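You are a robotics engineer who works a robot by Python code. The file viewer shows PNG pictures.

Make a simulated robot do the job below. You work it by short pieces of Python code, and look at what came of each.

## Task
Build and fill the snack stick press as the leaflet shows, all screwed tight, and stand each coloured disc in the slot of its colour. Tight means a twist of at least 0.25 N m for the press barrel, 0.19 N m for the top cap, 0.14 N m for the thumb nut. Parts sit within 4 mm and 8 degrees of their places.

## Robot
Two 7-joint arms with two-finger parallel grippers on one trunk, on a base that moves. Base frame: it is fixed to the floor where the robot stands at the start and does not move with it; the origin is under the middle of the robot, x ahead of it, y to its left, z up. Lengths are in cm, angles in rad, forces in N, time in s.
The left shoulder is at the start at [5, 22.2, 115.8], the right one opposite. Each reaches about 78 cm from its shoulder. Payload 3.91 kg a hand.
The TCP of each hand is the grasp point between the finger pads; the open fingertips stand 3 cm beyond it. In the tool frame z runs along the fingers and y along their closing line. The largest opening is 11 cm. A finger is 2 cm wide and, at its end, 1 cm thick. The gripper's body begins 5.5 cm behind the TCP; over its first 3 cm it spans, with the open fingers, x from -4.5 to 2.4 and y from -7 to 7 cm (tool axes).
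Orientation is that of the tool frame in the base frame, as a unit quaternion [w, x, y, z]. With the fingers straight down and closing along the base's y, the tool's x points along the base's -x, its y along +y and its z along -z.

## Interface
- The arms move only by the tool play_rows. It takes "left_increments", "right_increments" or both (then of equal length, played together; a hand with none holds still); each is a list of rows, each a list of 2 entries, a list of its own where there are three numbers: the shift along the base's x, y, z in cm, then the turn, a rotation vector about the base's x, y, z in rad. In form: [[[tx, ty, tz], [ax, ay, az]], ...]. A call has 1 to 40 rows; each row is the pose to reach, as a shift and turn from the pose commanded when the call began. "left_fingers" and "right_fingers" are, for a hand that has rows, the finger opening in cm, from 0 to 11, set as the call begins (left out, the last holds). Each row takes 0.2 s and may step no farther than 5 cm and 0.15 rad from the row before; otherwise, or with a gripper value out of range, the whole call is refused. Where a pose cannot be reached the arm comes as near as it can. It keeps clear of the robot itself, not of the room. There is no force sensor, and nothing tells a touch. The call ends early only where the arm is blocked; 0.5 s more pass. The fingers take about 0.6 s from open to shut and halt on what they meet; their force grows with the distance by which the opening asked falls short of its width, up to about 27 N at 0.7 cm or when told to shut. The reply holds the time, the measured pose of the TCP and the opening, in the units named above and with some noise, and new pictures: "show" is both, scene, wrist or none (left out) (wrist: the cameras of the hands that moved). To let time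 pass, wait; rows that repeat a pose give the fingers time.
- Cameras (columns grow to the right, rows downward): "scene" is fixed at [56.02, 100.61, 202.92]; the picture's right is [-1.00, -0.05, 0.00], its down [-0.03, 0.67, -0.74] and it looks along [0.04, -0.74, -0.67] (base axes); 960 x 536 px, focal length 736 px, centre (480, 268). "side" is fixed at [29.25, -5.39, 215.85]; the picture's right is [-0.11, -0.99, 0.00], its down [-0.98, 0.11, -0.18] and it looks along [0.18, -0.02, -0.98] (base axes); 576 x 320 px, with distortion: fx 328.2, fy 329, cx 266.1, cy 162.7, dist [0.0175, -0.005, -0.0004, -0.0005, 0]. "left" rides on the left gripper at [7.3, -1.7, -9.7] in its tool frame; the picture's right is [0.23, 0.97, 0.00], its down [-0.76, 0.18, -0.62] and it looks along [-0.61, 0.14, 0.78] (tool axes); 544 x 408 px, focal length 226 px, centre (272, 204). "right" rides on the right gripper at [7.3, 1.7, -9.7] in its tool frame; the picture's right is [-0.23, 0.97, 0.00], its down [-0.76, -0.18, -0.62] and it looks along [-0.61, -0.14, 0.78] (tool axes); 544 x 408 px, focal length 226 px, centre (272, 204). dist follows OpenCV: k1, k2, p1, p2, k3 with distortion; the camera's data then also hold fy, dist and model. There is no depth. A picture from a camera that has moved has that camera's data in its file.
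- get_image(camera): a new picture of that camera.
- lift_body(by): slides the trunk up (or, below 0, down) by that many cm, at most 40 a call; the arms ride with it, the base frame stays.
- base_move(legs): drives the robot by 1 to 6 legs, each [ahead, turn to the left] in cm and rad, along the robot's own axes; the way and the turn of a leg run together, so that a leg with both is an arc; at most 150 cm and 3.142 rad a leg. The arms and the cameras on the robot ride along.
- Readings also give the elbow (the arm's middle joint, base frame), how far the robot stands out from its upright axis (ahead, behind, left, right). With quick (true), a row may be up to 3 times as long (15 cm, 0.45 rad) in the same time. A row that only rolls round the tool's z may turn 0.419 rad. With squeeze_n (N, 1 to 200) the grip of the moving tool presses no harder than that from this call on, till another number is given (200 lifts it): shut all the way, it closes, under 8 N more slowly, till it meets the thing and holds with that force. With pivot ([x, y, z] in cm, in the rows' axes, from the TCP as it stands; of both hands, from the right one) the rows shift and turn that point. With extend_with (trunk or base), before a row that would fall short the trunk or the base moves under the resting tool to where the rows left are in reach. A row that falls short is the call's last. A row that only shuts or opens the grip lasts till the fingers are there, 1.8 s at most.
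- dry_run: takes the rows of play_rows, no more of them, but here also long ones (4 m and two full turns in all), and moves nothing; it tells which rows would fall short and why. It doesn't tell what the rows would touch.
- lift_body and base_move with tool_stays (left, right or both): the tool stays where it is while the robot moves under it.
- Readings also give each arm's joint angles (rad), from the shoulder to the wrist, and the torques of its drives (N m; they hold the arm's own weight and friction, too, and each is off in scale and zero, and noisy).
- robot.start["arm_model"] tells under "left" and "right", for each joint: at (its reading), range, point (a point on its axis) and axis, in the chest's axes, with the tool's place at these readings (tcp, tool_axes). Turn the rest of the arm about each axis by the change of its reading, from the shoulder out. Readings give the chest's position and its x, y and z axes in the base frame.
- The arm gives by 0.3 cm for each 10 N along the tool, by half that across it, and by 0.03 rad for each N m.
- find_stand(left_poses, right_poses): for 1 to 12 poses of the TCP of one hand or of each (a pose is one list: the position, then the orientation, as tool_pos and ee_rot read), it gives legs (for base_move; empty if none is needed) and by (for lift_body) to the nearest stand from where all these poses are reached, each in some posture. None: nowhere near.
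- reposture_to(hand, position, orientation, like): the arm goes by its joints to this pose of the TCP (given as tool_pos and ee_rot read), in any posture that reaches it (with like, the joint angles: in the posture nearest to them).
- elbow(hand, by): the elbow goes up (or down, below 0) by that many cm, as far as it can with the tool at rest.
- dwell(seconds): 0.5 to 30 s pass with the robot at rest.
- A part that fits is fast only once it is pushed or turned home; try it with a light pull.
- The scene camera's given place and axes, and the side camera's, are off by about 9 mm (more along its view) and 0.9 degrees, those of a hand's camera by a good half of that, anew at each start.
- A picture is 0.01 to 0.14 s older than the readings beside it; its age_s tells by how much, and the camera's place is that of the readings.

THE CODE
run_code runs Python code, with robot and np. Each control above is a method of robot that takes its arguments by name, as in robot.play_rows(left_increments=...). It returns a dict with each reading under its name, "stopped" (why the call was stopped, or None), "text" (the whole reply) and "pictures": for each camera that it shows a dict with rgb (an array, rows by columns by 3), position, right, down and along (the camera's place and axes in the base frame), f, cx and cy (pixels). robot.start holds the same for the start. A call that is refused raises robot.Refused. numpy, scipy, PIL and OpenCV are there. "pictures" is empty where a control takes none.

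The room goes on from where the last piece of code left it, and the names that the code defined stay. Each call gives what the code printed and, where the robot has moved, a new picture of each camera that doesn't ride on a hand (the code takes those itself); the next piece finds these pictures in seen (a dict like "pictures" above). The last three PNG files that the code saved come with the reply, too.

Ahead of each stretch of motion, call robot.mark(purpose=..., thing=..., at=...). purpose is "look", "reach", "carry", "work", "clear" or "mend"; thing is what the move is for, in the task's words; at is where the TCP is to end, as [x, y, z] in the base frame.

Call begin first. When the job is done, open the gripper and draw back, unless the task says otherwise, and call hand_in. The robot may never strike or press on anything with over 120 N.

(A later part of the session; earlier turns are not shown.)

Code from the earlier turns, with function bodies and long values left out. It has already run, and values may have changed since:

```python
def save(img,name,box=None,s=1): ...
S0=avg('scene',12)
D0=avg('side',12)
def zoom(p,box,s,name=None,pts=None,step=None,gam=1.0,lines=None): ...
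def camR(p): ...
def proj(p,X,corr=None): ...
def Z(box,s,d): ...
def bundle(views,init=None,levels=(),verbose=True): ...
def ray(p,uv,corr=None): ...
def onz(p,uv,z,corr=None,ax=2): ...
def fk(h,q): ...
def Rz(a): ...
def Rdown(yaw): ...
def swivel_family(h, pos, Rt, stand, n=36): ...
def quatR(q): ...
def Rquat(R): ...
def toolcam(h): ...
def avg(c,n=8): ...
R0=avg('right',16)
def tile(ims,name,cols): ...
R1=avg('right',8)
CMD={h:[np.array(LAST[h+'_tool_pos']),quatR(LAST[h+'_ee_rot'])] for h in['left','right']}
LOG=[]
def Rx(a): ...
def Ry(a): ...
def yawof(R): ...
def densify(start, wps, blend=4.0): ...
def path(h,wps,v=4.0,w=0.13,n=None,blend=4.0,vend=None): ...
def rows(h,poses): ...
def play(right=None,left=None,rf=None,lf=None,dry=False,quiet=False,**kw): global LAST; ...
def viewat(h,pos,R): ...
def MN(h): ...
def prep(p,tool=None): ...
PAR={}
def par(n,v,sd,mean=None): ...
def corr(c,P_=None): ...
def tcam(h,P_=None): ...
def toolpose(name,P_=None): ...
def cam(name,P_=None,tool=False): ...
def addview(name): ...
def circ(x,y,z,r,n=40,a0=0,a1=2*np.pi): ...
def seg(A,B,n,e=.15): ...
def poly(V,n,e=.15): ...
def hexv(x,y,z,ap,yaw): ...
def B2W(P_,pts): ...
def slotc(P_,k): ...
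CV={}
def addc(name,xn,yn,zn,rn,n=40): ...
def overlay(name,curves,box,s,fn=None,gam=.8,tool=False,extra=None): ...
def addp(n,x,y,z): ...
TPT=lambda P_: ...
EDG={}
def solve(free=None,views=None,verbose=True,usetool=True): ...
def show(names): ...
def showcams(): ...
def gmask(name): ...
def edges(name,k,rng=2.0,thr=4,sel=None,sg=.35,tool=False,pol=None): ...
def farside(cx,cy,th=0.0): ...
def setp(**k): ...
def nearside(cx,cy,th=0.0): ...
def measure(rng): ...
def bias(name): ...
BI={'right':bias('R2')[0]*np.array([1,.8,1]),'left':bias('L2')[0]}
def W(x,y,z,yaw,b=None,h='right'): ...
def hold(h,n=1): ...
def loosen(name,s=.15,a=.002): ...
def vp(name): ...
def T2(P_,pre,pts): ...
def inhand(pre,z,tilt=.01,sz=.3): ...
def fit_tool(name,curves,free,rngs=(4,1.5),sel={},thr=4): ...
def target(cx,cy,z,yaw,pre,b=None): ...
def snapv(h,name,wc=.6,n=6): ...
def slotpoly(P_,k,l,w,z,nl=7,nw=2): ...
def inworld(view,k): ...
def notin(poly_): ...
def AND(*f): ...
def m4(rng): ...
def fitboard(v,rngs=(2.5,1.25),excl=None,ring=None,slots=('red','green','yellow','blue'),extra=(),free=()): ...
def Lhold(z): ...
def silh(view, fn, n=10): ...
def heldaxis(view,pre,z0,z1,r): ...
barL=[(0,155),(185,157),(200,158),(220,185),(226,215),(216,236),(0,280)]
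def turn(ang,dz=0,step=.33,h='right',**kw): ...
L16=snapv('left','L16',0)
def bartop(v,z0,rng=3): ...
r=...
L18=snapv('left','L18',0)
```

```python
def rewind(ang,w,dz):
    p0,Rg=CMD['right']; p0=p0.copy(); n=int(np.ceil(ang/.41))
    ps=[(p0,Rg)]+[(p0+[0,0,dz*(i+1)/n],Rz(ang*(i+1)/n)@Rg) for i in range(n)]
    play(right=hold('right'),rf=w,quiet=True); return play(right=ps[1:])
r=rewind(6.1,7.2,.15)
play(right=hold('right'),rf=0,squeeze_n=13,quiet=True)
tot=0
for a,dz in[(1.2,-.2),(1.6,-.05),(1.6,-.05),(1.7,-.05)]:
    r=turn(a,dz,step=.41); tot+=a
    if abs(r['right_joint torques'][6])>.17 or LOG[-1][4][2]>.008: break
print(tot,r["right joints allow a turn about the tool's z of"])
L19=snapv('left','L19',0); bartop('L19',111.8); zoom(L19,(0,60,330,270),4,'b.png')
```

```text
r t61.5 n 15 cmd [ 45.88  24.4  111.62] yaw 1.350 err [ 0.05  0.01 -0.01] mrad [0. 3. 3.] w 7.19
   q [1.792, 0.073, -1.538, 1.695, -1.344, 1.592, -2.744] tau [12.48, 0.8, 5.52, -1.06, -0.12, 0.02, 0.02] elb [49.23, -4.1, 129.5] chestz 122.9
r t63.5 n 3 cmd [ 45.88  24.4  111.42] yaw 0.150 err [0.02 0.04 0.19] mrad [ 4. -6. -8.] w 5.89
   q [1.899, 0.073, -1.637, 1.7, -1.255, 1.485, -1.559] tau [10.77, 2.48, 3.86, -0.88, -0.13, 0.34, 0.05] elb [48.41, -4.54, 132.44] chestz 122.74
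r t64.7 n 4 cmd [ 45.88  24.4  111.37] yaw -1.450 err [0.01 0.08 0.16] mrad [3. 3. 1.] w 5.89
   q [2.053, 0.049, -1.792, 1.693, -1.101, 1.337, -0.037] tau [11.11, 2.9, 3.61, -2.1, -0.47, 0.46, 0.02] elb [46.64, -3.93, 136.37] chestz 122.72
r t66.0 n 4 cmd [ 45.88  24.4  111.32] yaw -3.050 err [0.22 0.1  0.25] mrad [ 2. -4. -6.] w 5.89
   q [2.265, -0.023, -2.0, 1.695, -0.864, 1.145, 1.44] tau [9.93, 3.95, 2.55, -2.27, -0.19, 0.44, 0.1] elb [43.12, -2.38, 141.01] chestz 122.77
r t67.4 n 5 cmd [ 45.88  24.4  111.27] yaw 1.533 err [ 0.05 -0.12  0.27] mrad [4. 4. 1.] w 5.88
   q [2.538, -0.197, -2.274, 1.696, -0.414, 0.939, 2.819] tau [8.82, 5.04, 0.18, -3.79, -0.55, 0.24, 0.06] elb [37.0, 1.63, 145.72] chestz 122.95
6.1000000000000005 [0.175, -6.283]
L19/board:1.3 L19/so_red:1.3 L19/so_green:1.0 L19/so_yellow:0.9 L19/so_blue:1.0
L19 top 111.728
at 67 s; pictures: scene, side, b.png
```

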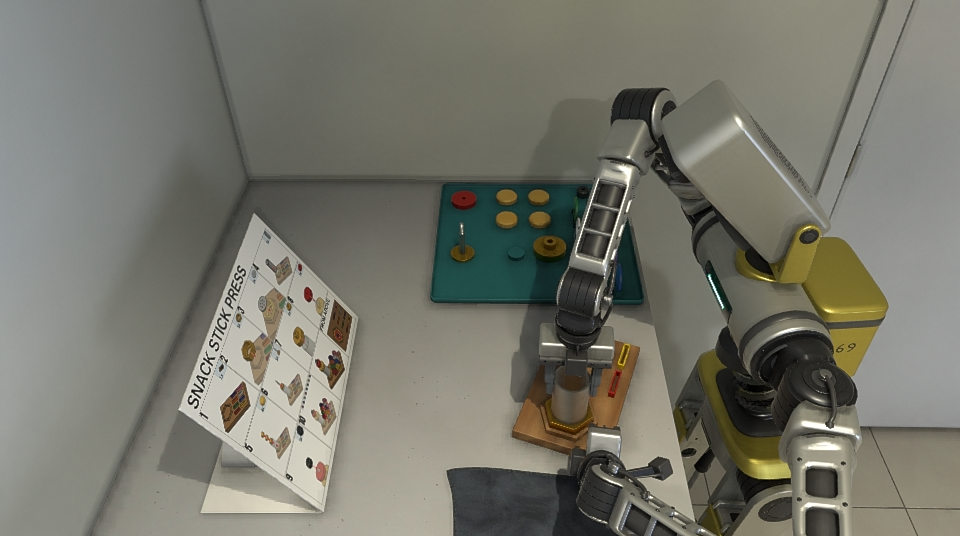

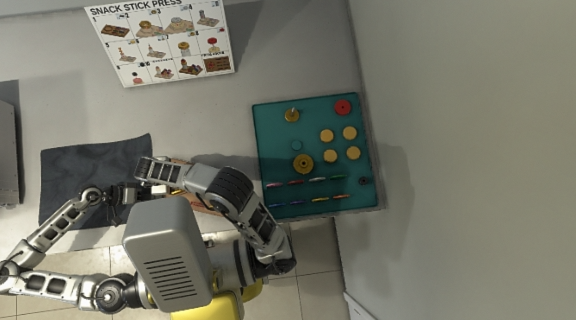

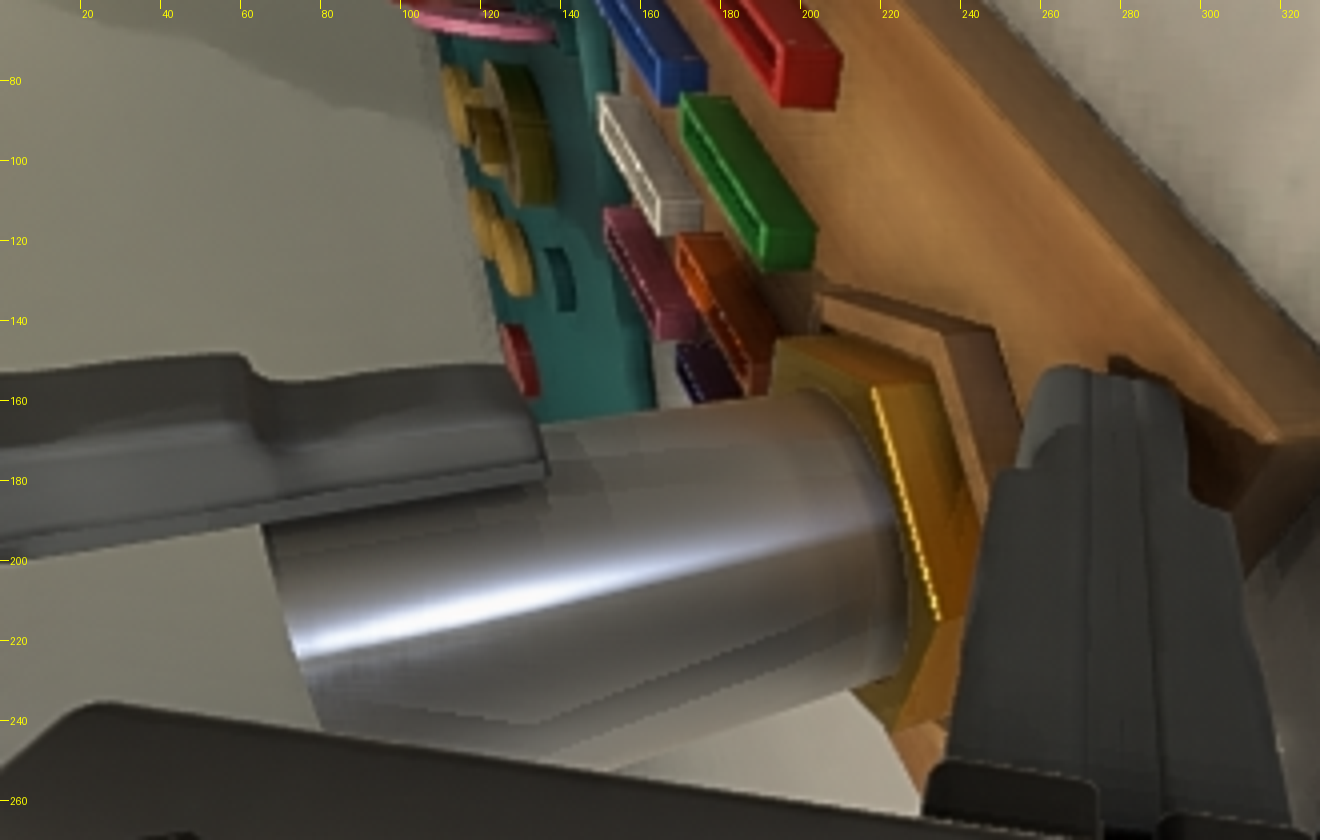

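```python
r=rewind(6.1,7.2,.15)
play(right=hold('right'),rf=0,squeeze_n=13,quiet=True)
tot=0
for a,dz in[(1.0,-.15),(.8,-.02),(.8,-.02),(.8,-.02),(.8,-.02),(.8,-.02)]:
    r=turn(a,dz,step=.4); tot+=a
    if abs(r['right_joint torques'][6])>.17 or LOG[-1][4][2]>.008: break
print(tot,r["right joints allow a turn about the tool's z of"])
L20=snapv('left','L20',0); bartop('L20',111.65); zoom(L20,(0,60,330,270),4,'b.png')
```

```text
r t71.6 n 15 cmd [ 45.88  24.4  111.42] yaw 1.350 err [ 0.14 -0.05  0.22] mrad [ 4. -2.  3.] w 7.13
   q [1.787, 0.077, -1.536, 1.698, -1.351, 1.59, -2.744] tau [11.34, 1.62, 5.6, -1.26, -0.13, -0.02, -0.07] elb [49.29, -4.51, 129.33] chestz 122.77
r t73.9 n 3 cmd [ 45.88  24.4  111.27] yaw 0.350 err [ 0.12 -0.03  0.17] mrad [ 4.  3. -0.] w 5.91
   q [1.862, 0.073, -1.606, 1.691, -1.279, 1.522, -1.763] tau [11.37, 2.11, 4.08, -2.25, -0.8, 0.07, 0.09] elb [48.58, -4.18, 131.02] chestz 122.61
r t74.8 n 2 cmd [ 45.88  24.4  111.25] yaw -0.450 err [ 0.18 -0.06  0.08] mrad [2. 2. 4.] w 5.93
   q [1.93, 0.068, -1.679, 1.691, -1.22, 1.45, -0.993] tau [11.76, 2.19, 5.0, -1.87, -0.29, -0.04, 0.29] elb [47.88, -4.3, 133.12] chestz 122.75
1.8 [4.538, -2.094]
L20/board:1.0 L20/so_red:1.1 L20/so_green:0.7 L20/so_yellow:1.5 L20/so_blue:1.1
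L20 top 111.692
at 75 s; pictures: scene, side, b.png
```

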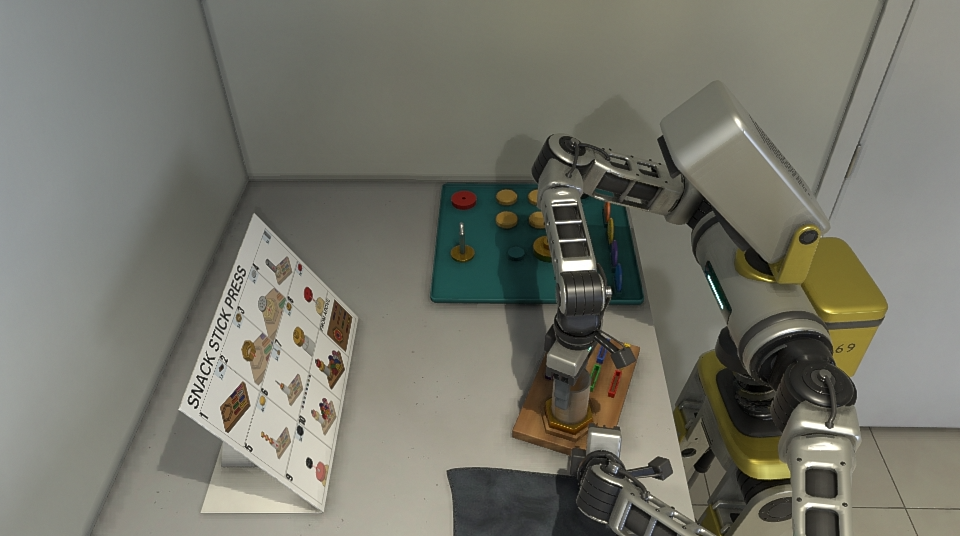

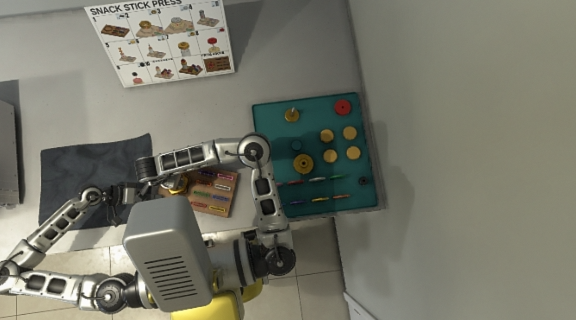

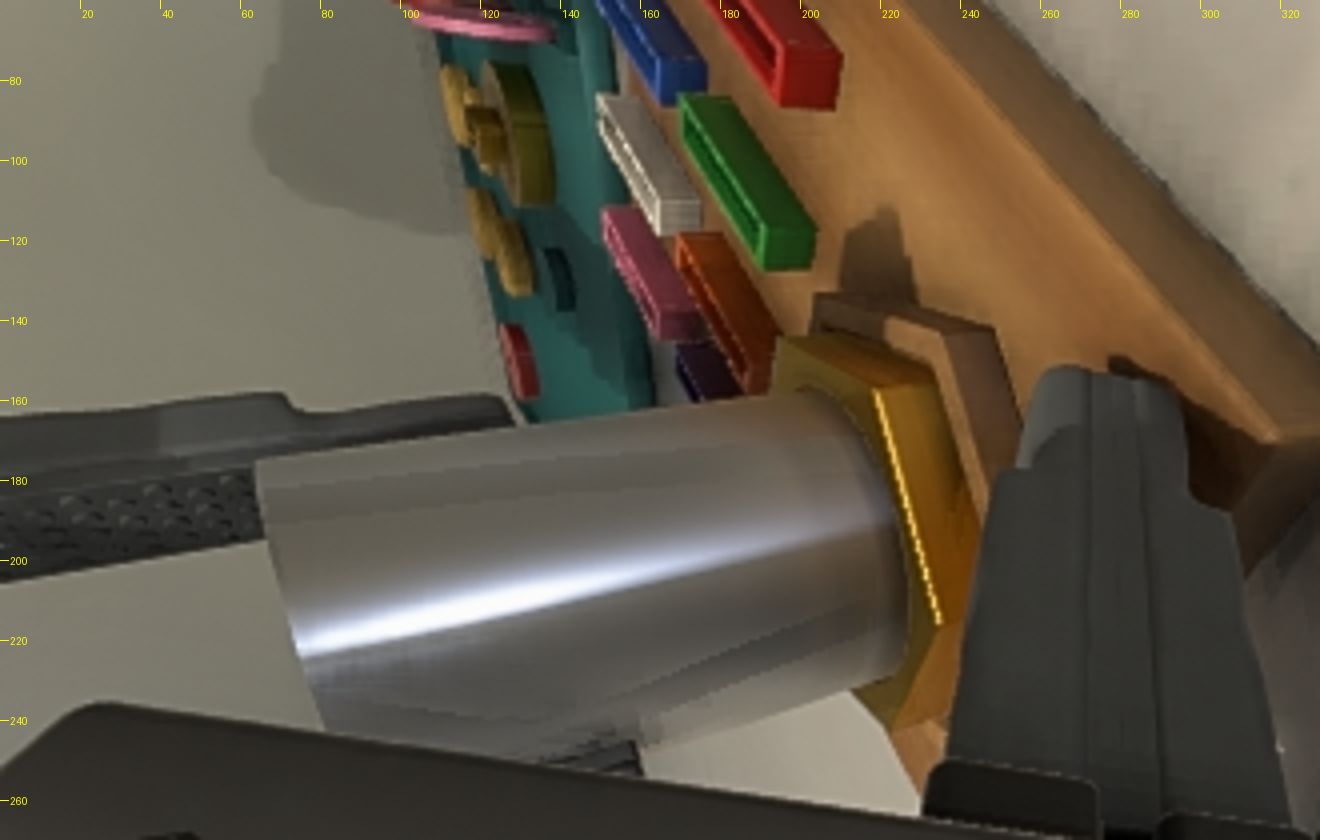

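```python
for i in range(5):
    r=turn(.15,0,squeeze_n=22)
    if r['right_joint torques'][6]>.48: break
L21=snapv('left','L21',0); zoom(L21,(0,60,330,270),4,'b.png')
```

```text
r t75.5 n 1 cmd [ 45.88  24.4  111.25] yaw -0.600 err [ 0.16 -0.07  0.05] mrad [3. 1. 7.] w 5.84
   q [1.943, 0.066, -1.691, 1.691, -1.21, 1.44, -0.848] tau [11.69, 2.27, 5.49, -2.36, -0.29, 0.01, 0.24] elb [47.99, -3.95, 133.24] chestz 122.75
r t76.1 n 1 cmd [ 45.88  24.4  111.25] yaw -0.750 err [ 0.25 -0.08  0.03] mrad [-4.  1. 24.] w 5.84
   q [1.953, 0.066, -1.702, 1.693, -1.201, 1.431, -0.719] tau [12.19, 2.39, 5.5, -2.89, 0.0, -0.19, 0.74] elb [47.78, -4.09, 133.47] chestz 122.75
at 76 s; pictures: scene, side, b.png
```

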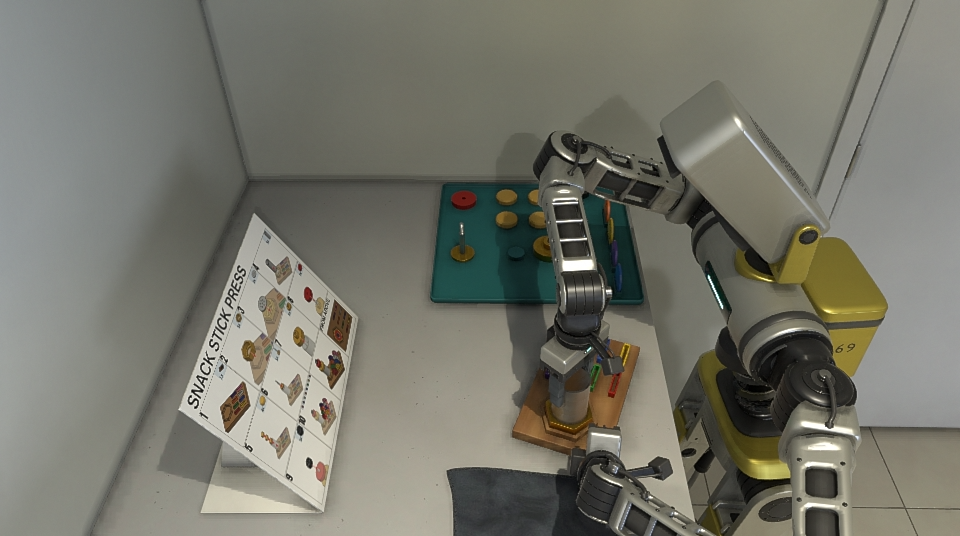

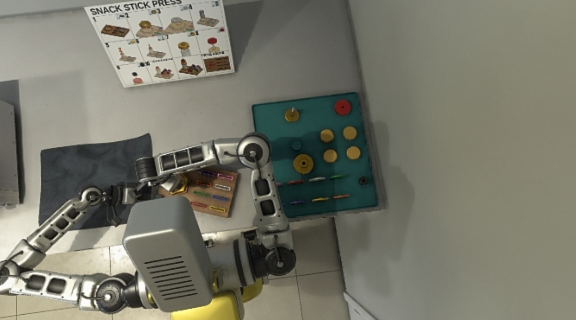

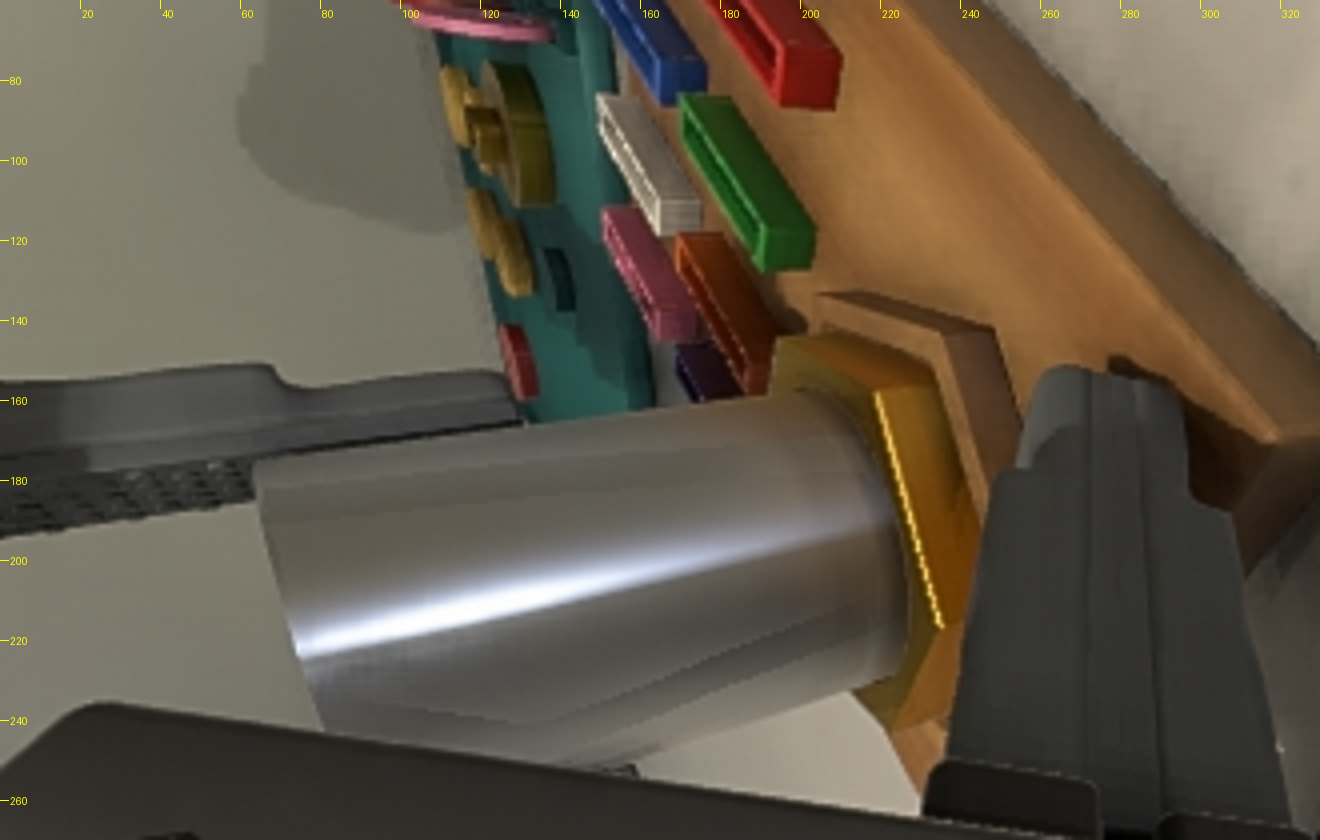

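```python
tile([zoom(R1,(0,40,150,260),4.5,gam=.8),zoom(D0,(330,0,420,240),4,gam=.8)],'a.png',2)
zoom(R0,(90,0,260,200),5,'b.png',gam=.9)
tile([zoom(S0,(190,0,290,220),3,gam=.8),zoom(S0,(560,160,700,240),6,gam=.8)],'c.png',2)
```

```text
at 76 s; pictures: a.png, b.png, c.png
```

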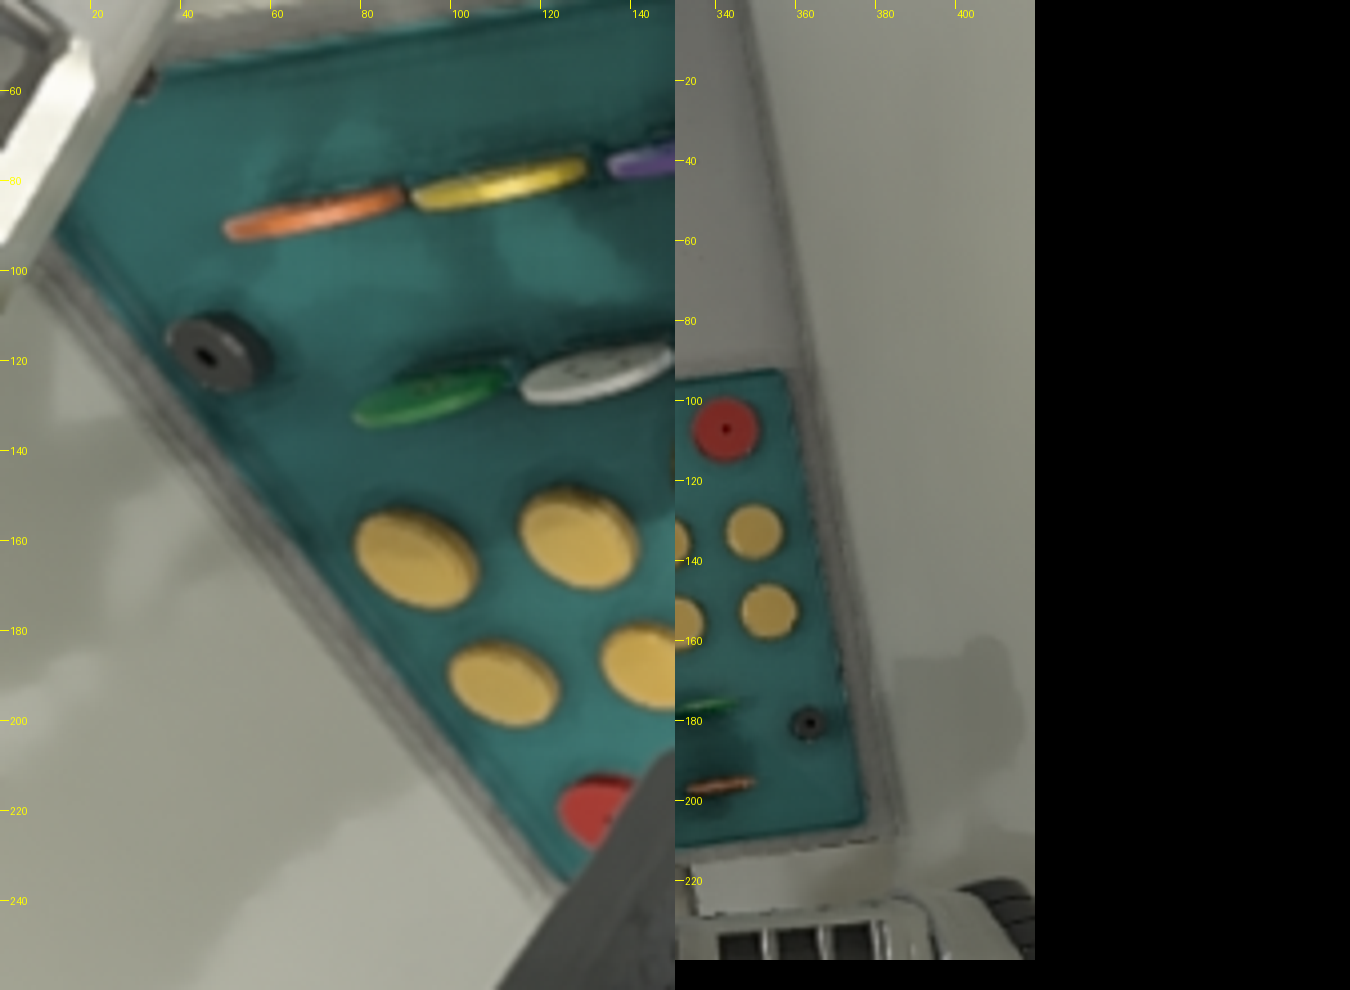

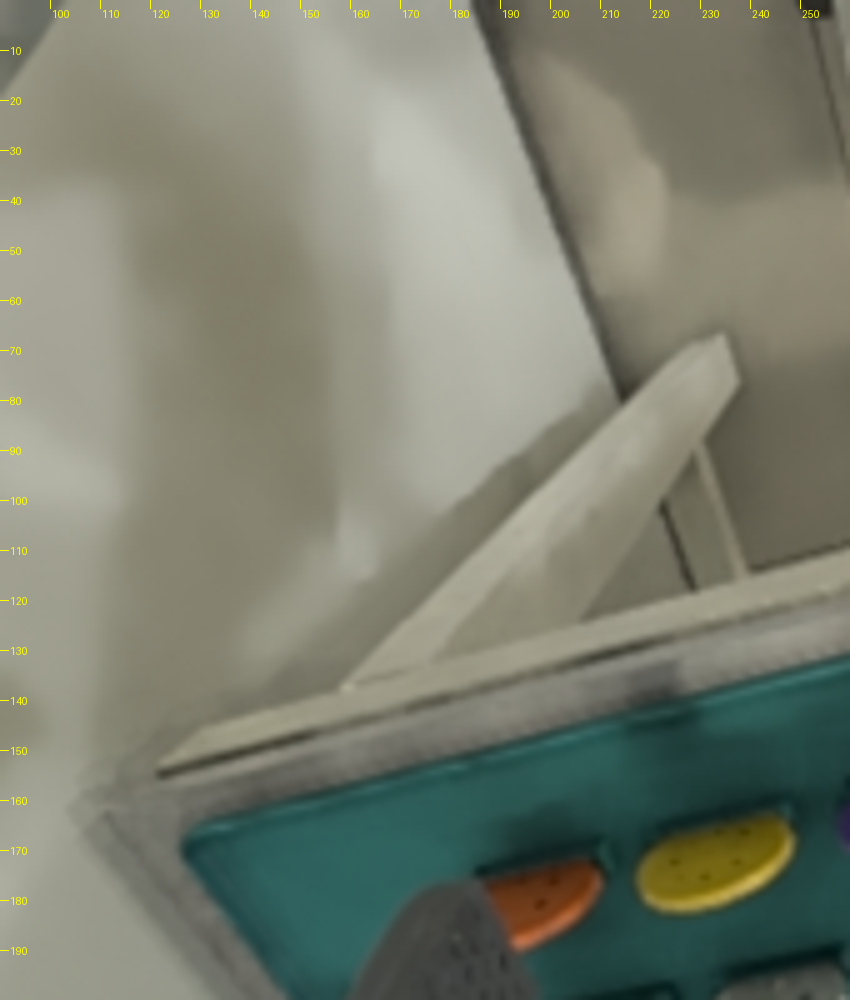

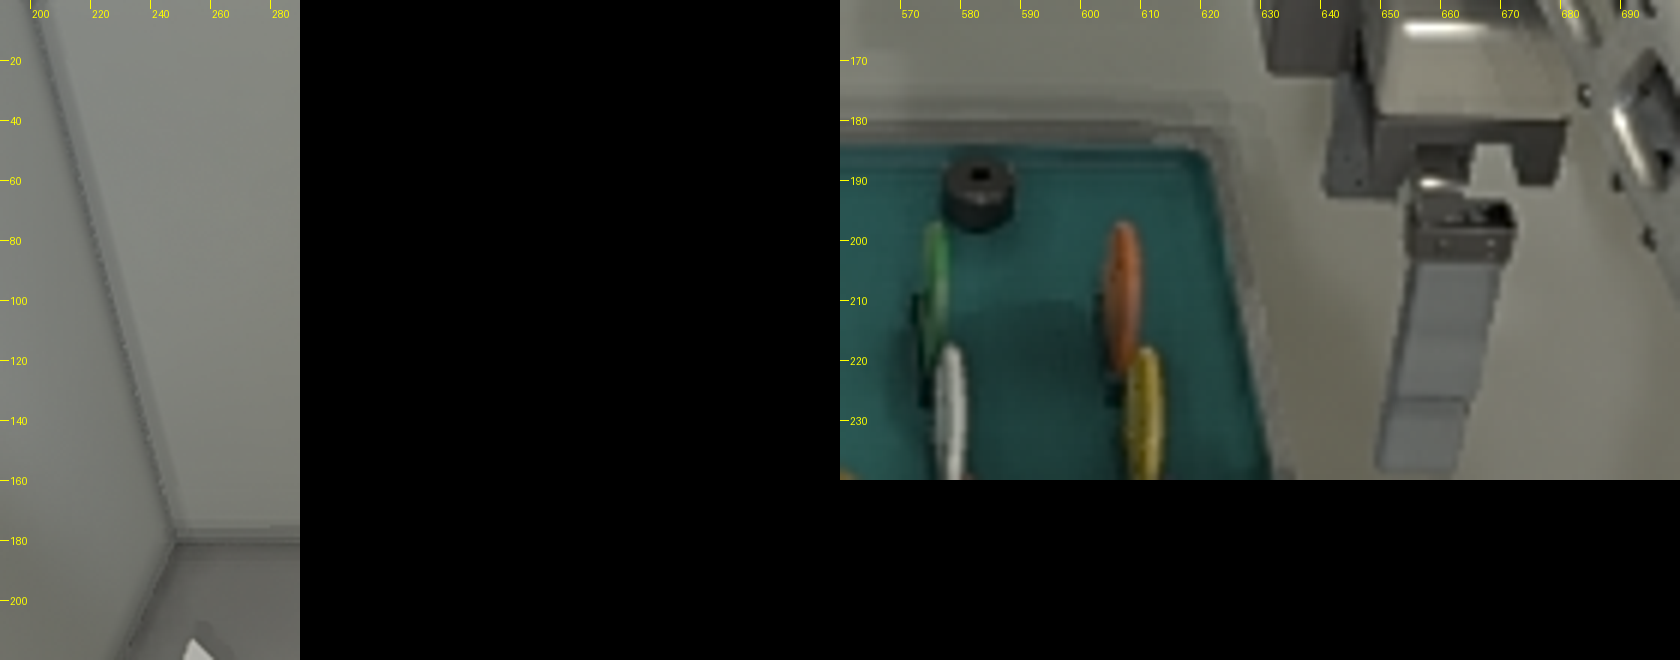

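```python
print('wall foot R0',onz(cam('R0'),[[185,0],[214,79],[229,118]],0))
print('wall foot S0',onz(cam('S0'),[[880,428],[950,430],[700,420]],0))
print('table edge S0',onz(cam('S0'),[[248.5,180.5],[430,180.5],[622,181]],99.35))
print('table edge R0',onz(cam('R0'),[[111,163],[138,197]],99.35))
print('tray rim R1',onz(cam('R1'),[[11,93],[60,158],[124,236]],100.6))
print('tray rim S0',onz(cam('S0'),[[445,184],[618,185]],100.6))
print('gripper shape',onz(cam('S0'),[[630,172],[642,172],[641,192],[652,192],[680,180],[679,191],[650,180]],9,ax=1)-np.array([33.74,5,133.11]))
print('gripper shape',onz(cam('S0'),[[680,180],[679,191],[650,180]],12,ax=1)-np.array([33.74,5,133.11]))
zoom(S0,(620,110,700,245),8,'a.png',gam=.7); zoom(seen['scene'],(535,300,645,440),8,'b.png',gam=.7)
```

```text
wall foot R0 [[ -1.18 -49.74   0.  ]
 [ 31.58 -49.13   0.  ]
 [ 53.   -48.33   0.  ]]
wall foot S0 [[-66.76 -51.84   0.  ]
 [-89.37 -52.02   0.  ]
 [ -8.05 -52.53   0.  ]]
table edge S0 [[121.17 -44.93  99.35]
 [ 76.63 -46.54  99.35]
 [ 29.97 -48.02  99.35]]
table edge R0 [[ 29.44 -47.58  99.35]
 [ 37.73 -47.32  99.35]]
tray rim R1 [[ 35.05 -44.93 100.6 ]
 [ 47.92 -45.01 100.6 ]
 [ 72.27 -43.69 100.6 ]]
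tray rim S0 [[ 72.64 -43.45 100.6 ]
 [ 31.38 -44.54 100.6 ]]
gripper shape [[ 5.16  4.    7.65]
 [ 3.4   4.    7.69]
 [ 3.06  4.    4.06]
 [ 1.42  4.    4.1 ]
 [-2.38  4.    6.4 ]
 [-2.57  4.    4.39]
 [ 2.03  4.    6.29]]
gripper shape [[-1.58  7.    8.48]
 [-1.76  7.    6.54]
 [ 2.69  7.    8.37]]
at 76 s; pictures: a.png, b.png
```

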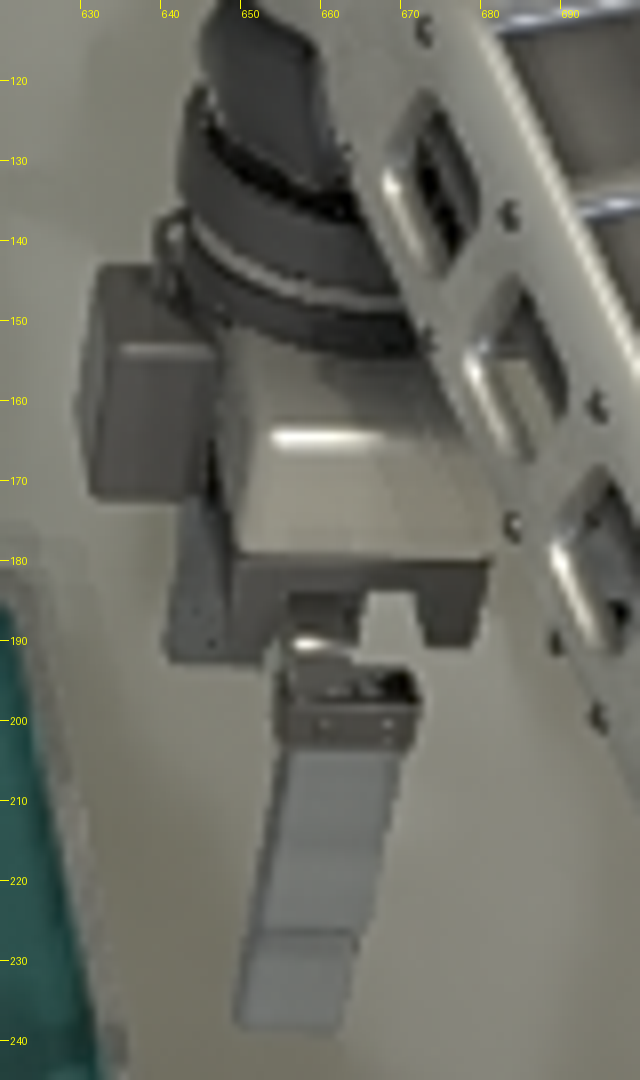

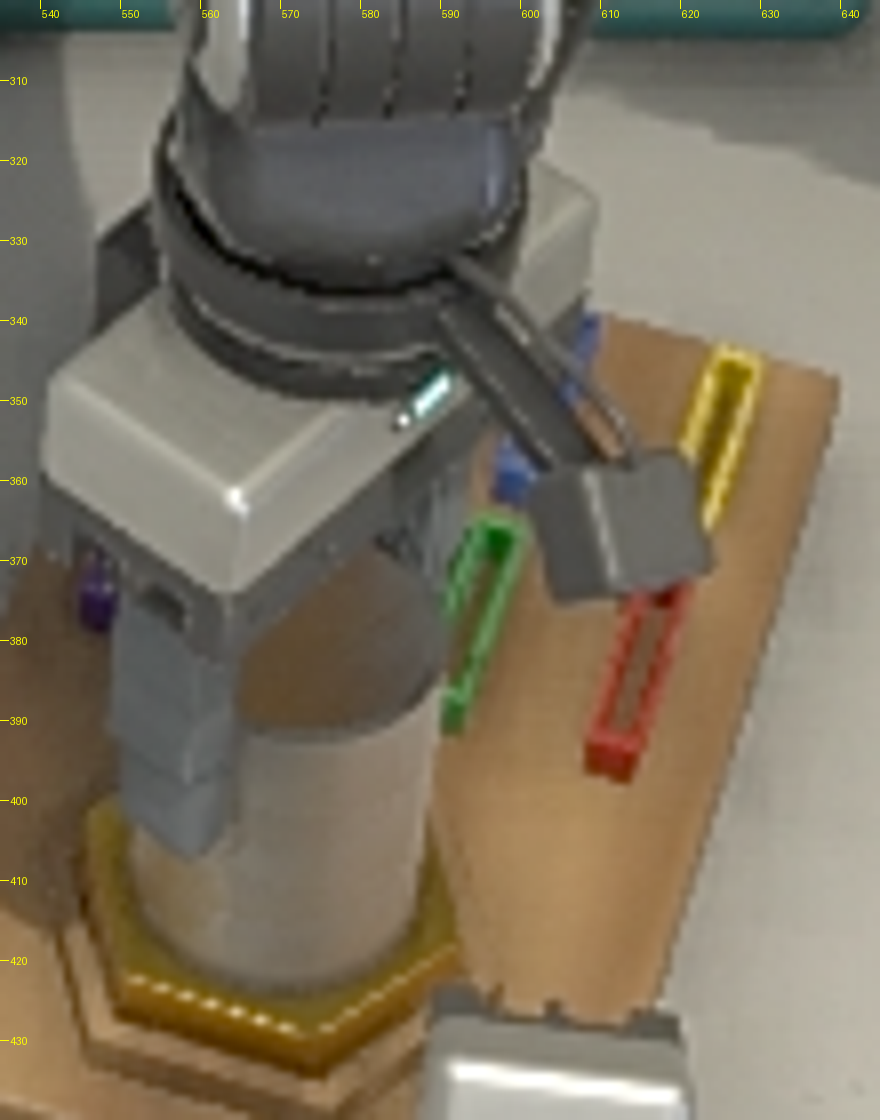

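```python
robot.mark(purpose='clear',thing='press barrel',at=[45.9,24.4,116])
play(right=hold('right'),rf=7.0)
R22=snapv('right','R22'); L22=snapv('left','L22',0); loosen('L22',.1,.003)
barR2=[(205,190),(232,115),(255,97),(272,93),(292,97),(314,115),(340,195),(305,250),(240,250)]
par('tBx',45.93,.15); par('tBy',24.44,.15); par('tBz',111.68,.1)
CV['barsil22']=silh('L22',lambda P_:(np.array([P_['tBx'],P_['tBy'],104.2]),np.array([P_['tBx'],P_['tBy'],P_['tBz']-.2]),P_['barrelr']))
fitboard('R22',excl=barR2,slots=('red','green','yellow','blue')); fitboard('L22',excl=barL,slots=('red','green','yellow','blue'))
TB=['tBx','tBy','tBz']
for rg in(3,1.25):
    edges('R22','barB',rng=rg); edges('R22','barBin',rng=rg); edges('L22','barsil22',rng=rg,thr=6)
    edges('L22','barB',rng=rg,sel=AND(nearside('tBx','tBy',.3),lambda i,X_,c: 180<proj(c,X_)[1]<232),thr=8)
    solve(free=TB+vp('R22')+vp('L22'),views=['R22','L22'])
show(TB); print(bias('R22'))
t,Rt=toolpose('R22'); print('barrel in cmd space',np.array([PAR[k] for k in TB])-bias('R22')[0])
overlay('R22',list(EDG['R22']),(60,0,400,270),4,'a.png')
PYAW=-.95
BI['right']=np.array([-.03,-.03,-.03])
k='pNL'; x,y=PAR[k+'x'],PAR[k+'y']
robot.mark(purpose='reach',thing='dough puck',at=[x,y,103.15])
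p0=CMD['right'][0]
play(right=path('right',[(p0+[0,0,6.5],Rdown(-.75),2),W(x,y,114,PYAW,5),W(x,y,105,PYAW)],v=4),rf=6.6)
R23=snapv('right','R23')
overlay('R23',[k,k+'b','pFL','pNR','pFR'],(60,0,400,270),4,'b.png')
```

```text
r t76.6 n 1 cmd [ 45.88  24.4  111.25] yaw -0.750 err [0.27 0.11 0.03] mrad [-1. -2. -2.] w 6.98
   q [1.957, 0.063, -1.703, 1.689, -1.197, 1.429, -0.695] tau [12.18, 1.97, 5.16, -1.86, -0.05, -0.15, 0.04] elb [47.91, -4.07, 133.43] chestz 122.75
R22/so_red:0.9 R22/si_red:0.6 R22/so_green:0.9 R22/si_green:0.6 R22/so_yellow:0.6 R22/si_yellow:1.9 R22/so_blue:1.5 R22/si_blue:1.4 R22/board:0.8
L22/board:1.0 L22/so_red:1.0 L22/so_green:0.4 L22/so_yellow:1.5 L22/so_blue:1.0
R22/so_red:0.9 R22/si_red:0.6 R22/so_green:0.9 R22/si_green:0.6 R22/so_yellow:0.6 R22/si_yellow:1.9 R22/so_blue:1.6 R22/si_blue:1.3 R22/board:0.8 R22/barB:1.0 R22/barBin:4.9 L22/board:1.0 L22/so_red:1.0 L22/so_green:0.3 L22/so_yellow:1.6 L22/so_blue:1.0 L22/barsil22:0.6 L22/barB:0.5
R22/so_red:0.9 R22/si_red:0.6 R22/so_green:0.9 R22/si_green:0.6 R22/so_yellow:0.6 R22/si_yellow:1.9 R22/so_blue:1.6 R22/si_blue:1.3 R22/board:0.8 R22/barB:0.9 R22/barBin:1.0 L22/board:1.0 L22/so_red:1.0 L22/so_green:0.3 L22/so_yellow:1.6 L22/so_blue:1.0 L22/barsil22:0.5 L22/barB:0.3
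tBx=45.801±0.014, tBy=24.517±0.015, tBz=111.716±0.017
(array([0.12, 0.02, 0.06]), array([-0., -0.,  0.]))
barrel in cmd space [ 45.68  24.5  111.66]
r t81.0 n 20 cmd [ 50.09 -30.67 105.03] yaw -0.950 err [ 0.07  0.02 -0.01] mrad [ 3.  1. -1.] w 6.56
   q [1.845, 1.702, -1.765, 1.88, -1.581, 1.656, -1.887] tau [4.31, -2.72, 5.74, 0.32, -0.15, -0.02, 0.06] elb [22.22, -37.3, 121.67] chestz 122.42
at 81 s; pictures: scene, side, a.png, b.png
```

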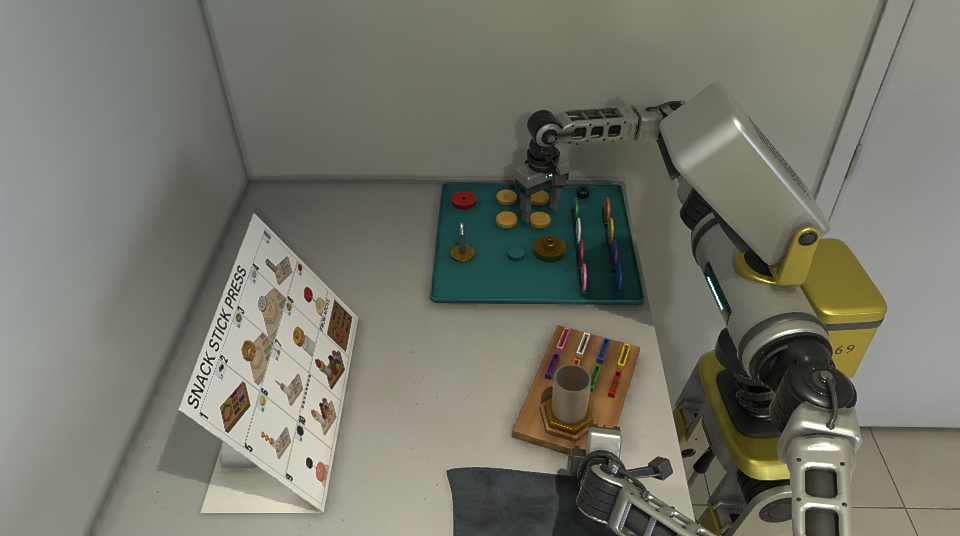

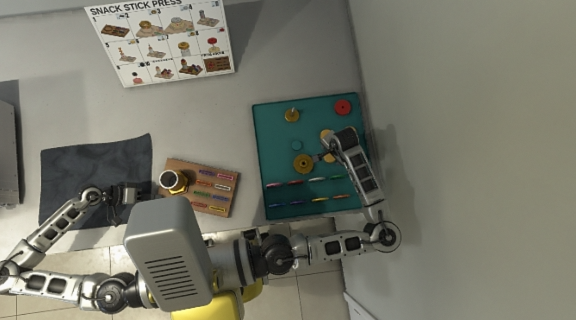

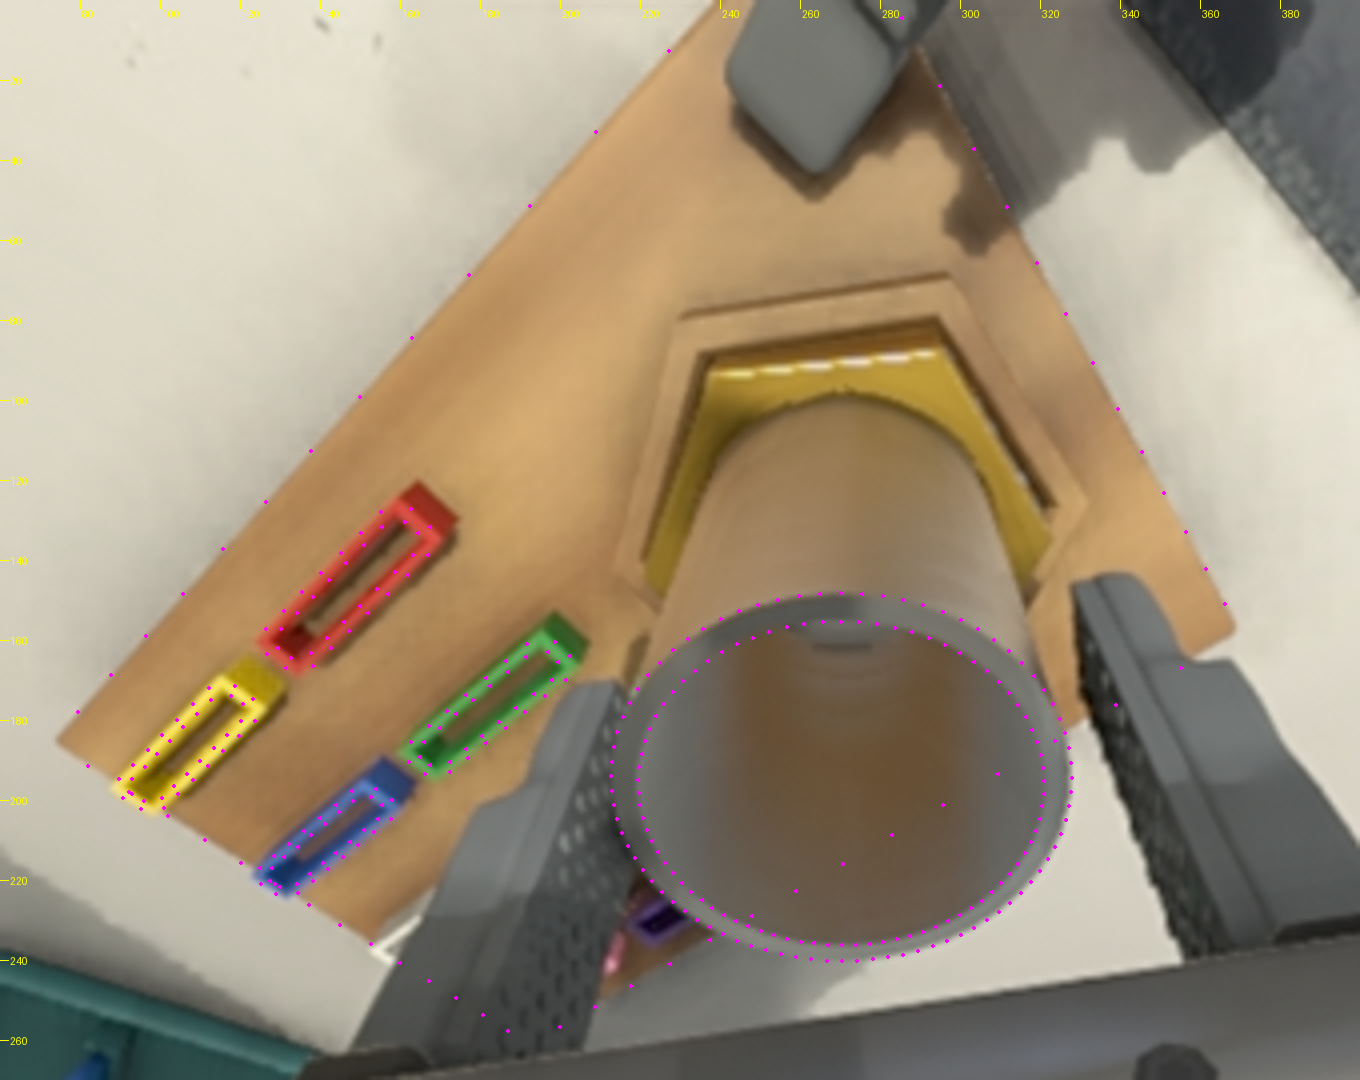

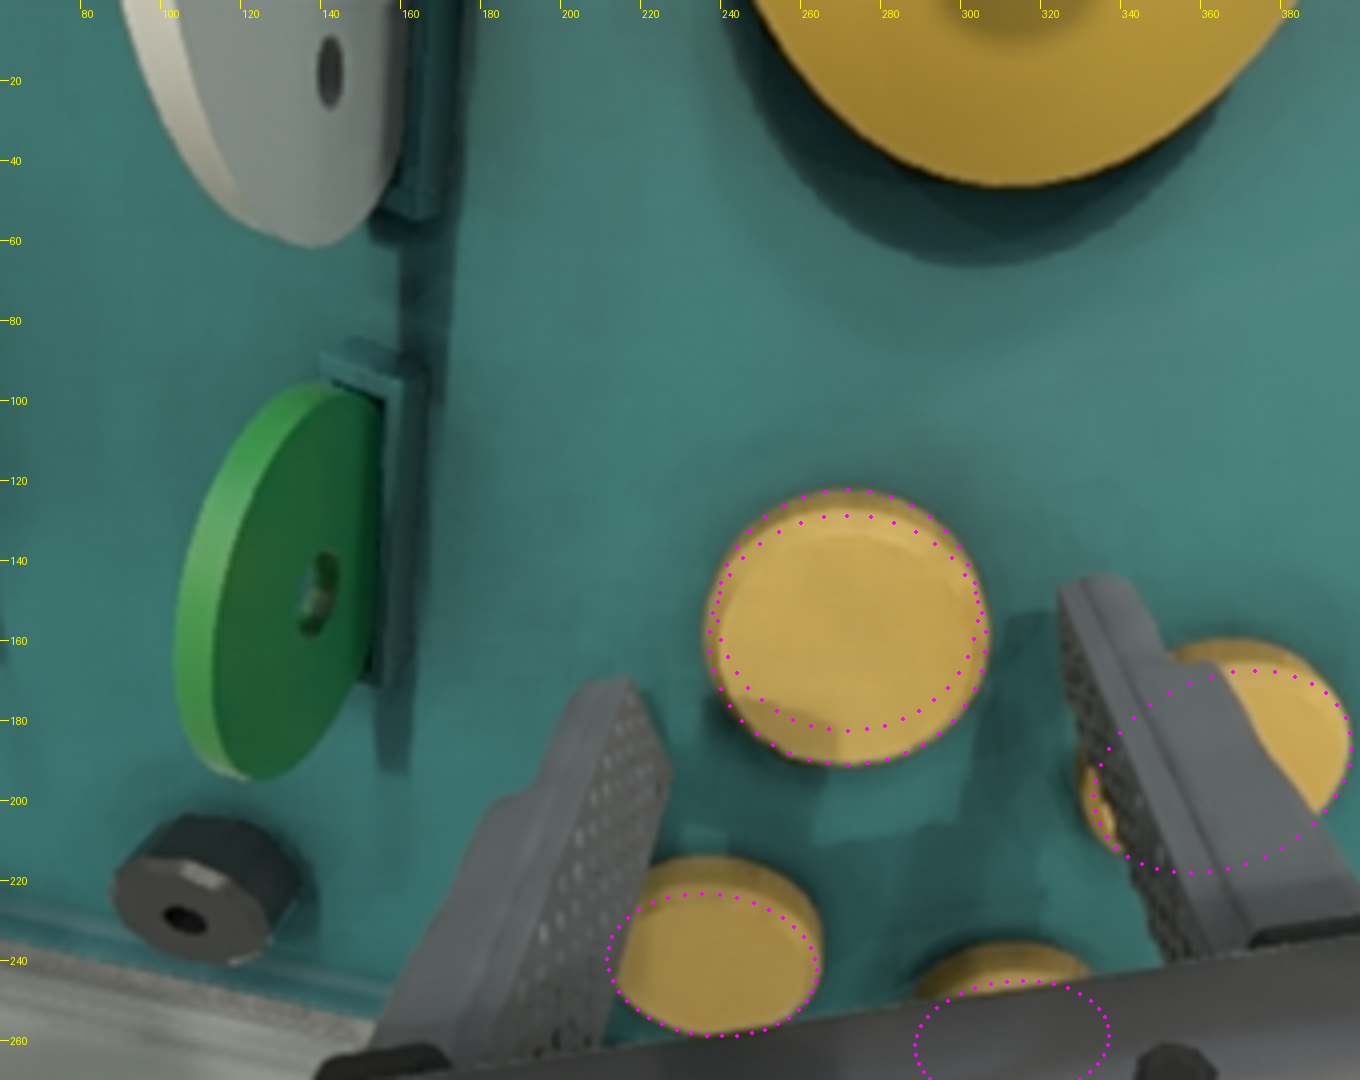

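```python
play(right=path('right',[W(x-.02,y,103.15,PYAW)],v=1.5),quiet=True)
play(right=hold('right'),rf=0,squeeze_n=9)
R24=snapv('right','R24')
par('pr',2.42,.05); inhand('hp',2.4,tilt=.01,sz=.1)
CV['hpk']=lambda P_: T2(P_,'hp',circ(0,0,0,P_['pr']))
CV['hpkb']=lambda P_: T2(P_,'hp',circ(0,0,-.9,P_['pr']))
HPK=['hpx','hpy','hpz']
def fitpuck(v,free=HPK):
    inhand('hp',2.42,tilt=.01,sz=.05)
    fit_tool(v,['hpk','hpkb'],free,rngs=(3,1.5),sel={'hpk':lambda i,X_,c: i<=10 or i>=28,'hpkb':lambda i,X_,c: 13<=i<=24},thr=10)
fitpuck('R24',HPK+['pr'])
overlay('R24',['hpk','hpkb'],(200,110,345,230),7,'a.png',tool=True)
```

```text
r t83.6 n 1 cmd [ 50.07 -30.67 103.18] yaw -0.950 err [-0.04 -0.12  0.02] mrad [ 2. -5.  1.] w 4.76
   q [1.808, 1.707, -1.791, 1.885, -1.597, 1.593, -1.887] tau [3.71, -2.2, 5.23, 0.1, -0.05, -0.08, 0.02] elb [21.8, -37.35, 121.52] chestz 122.42
n 30 rms 0.37
hpx=-0.005±0.029, hpy=0.027±0.011, hpz=2.426±0.049, pr=2.398±0.011
at 84 s; pictures: scene, side, a.png
```

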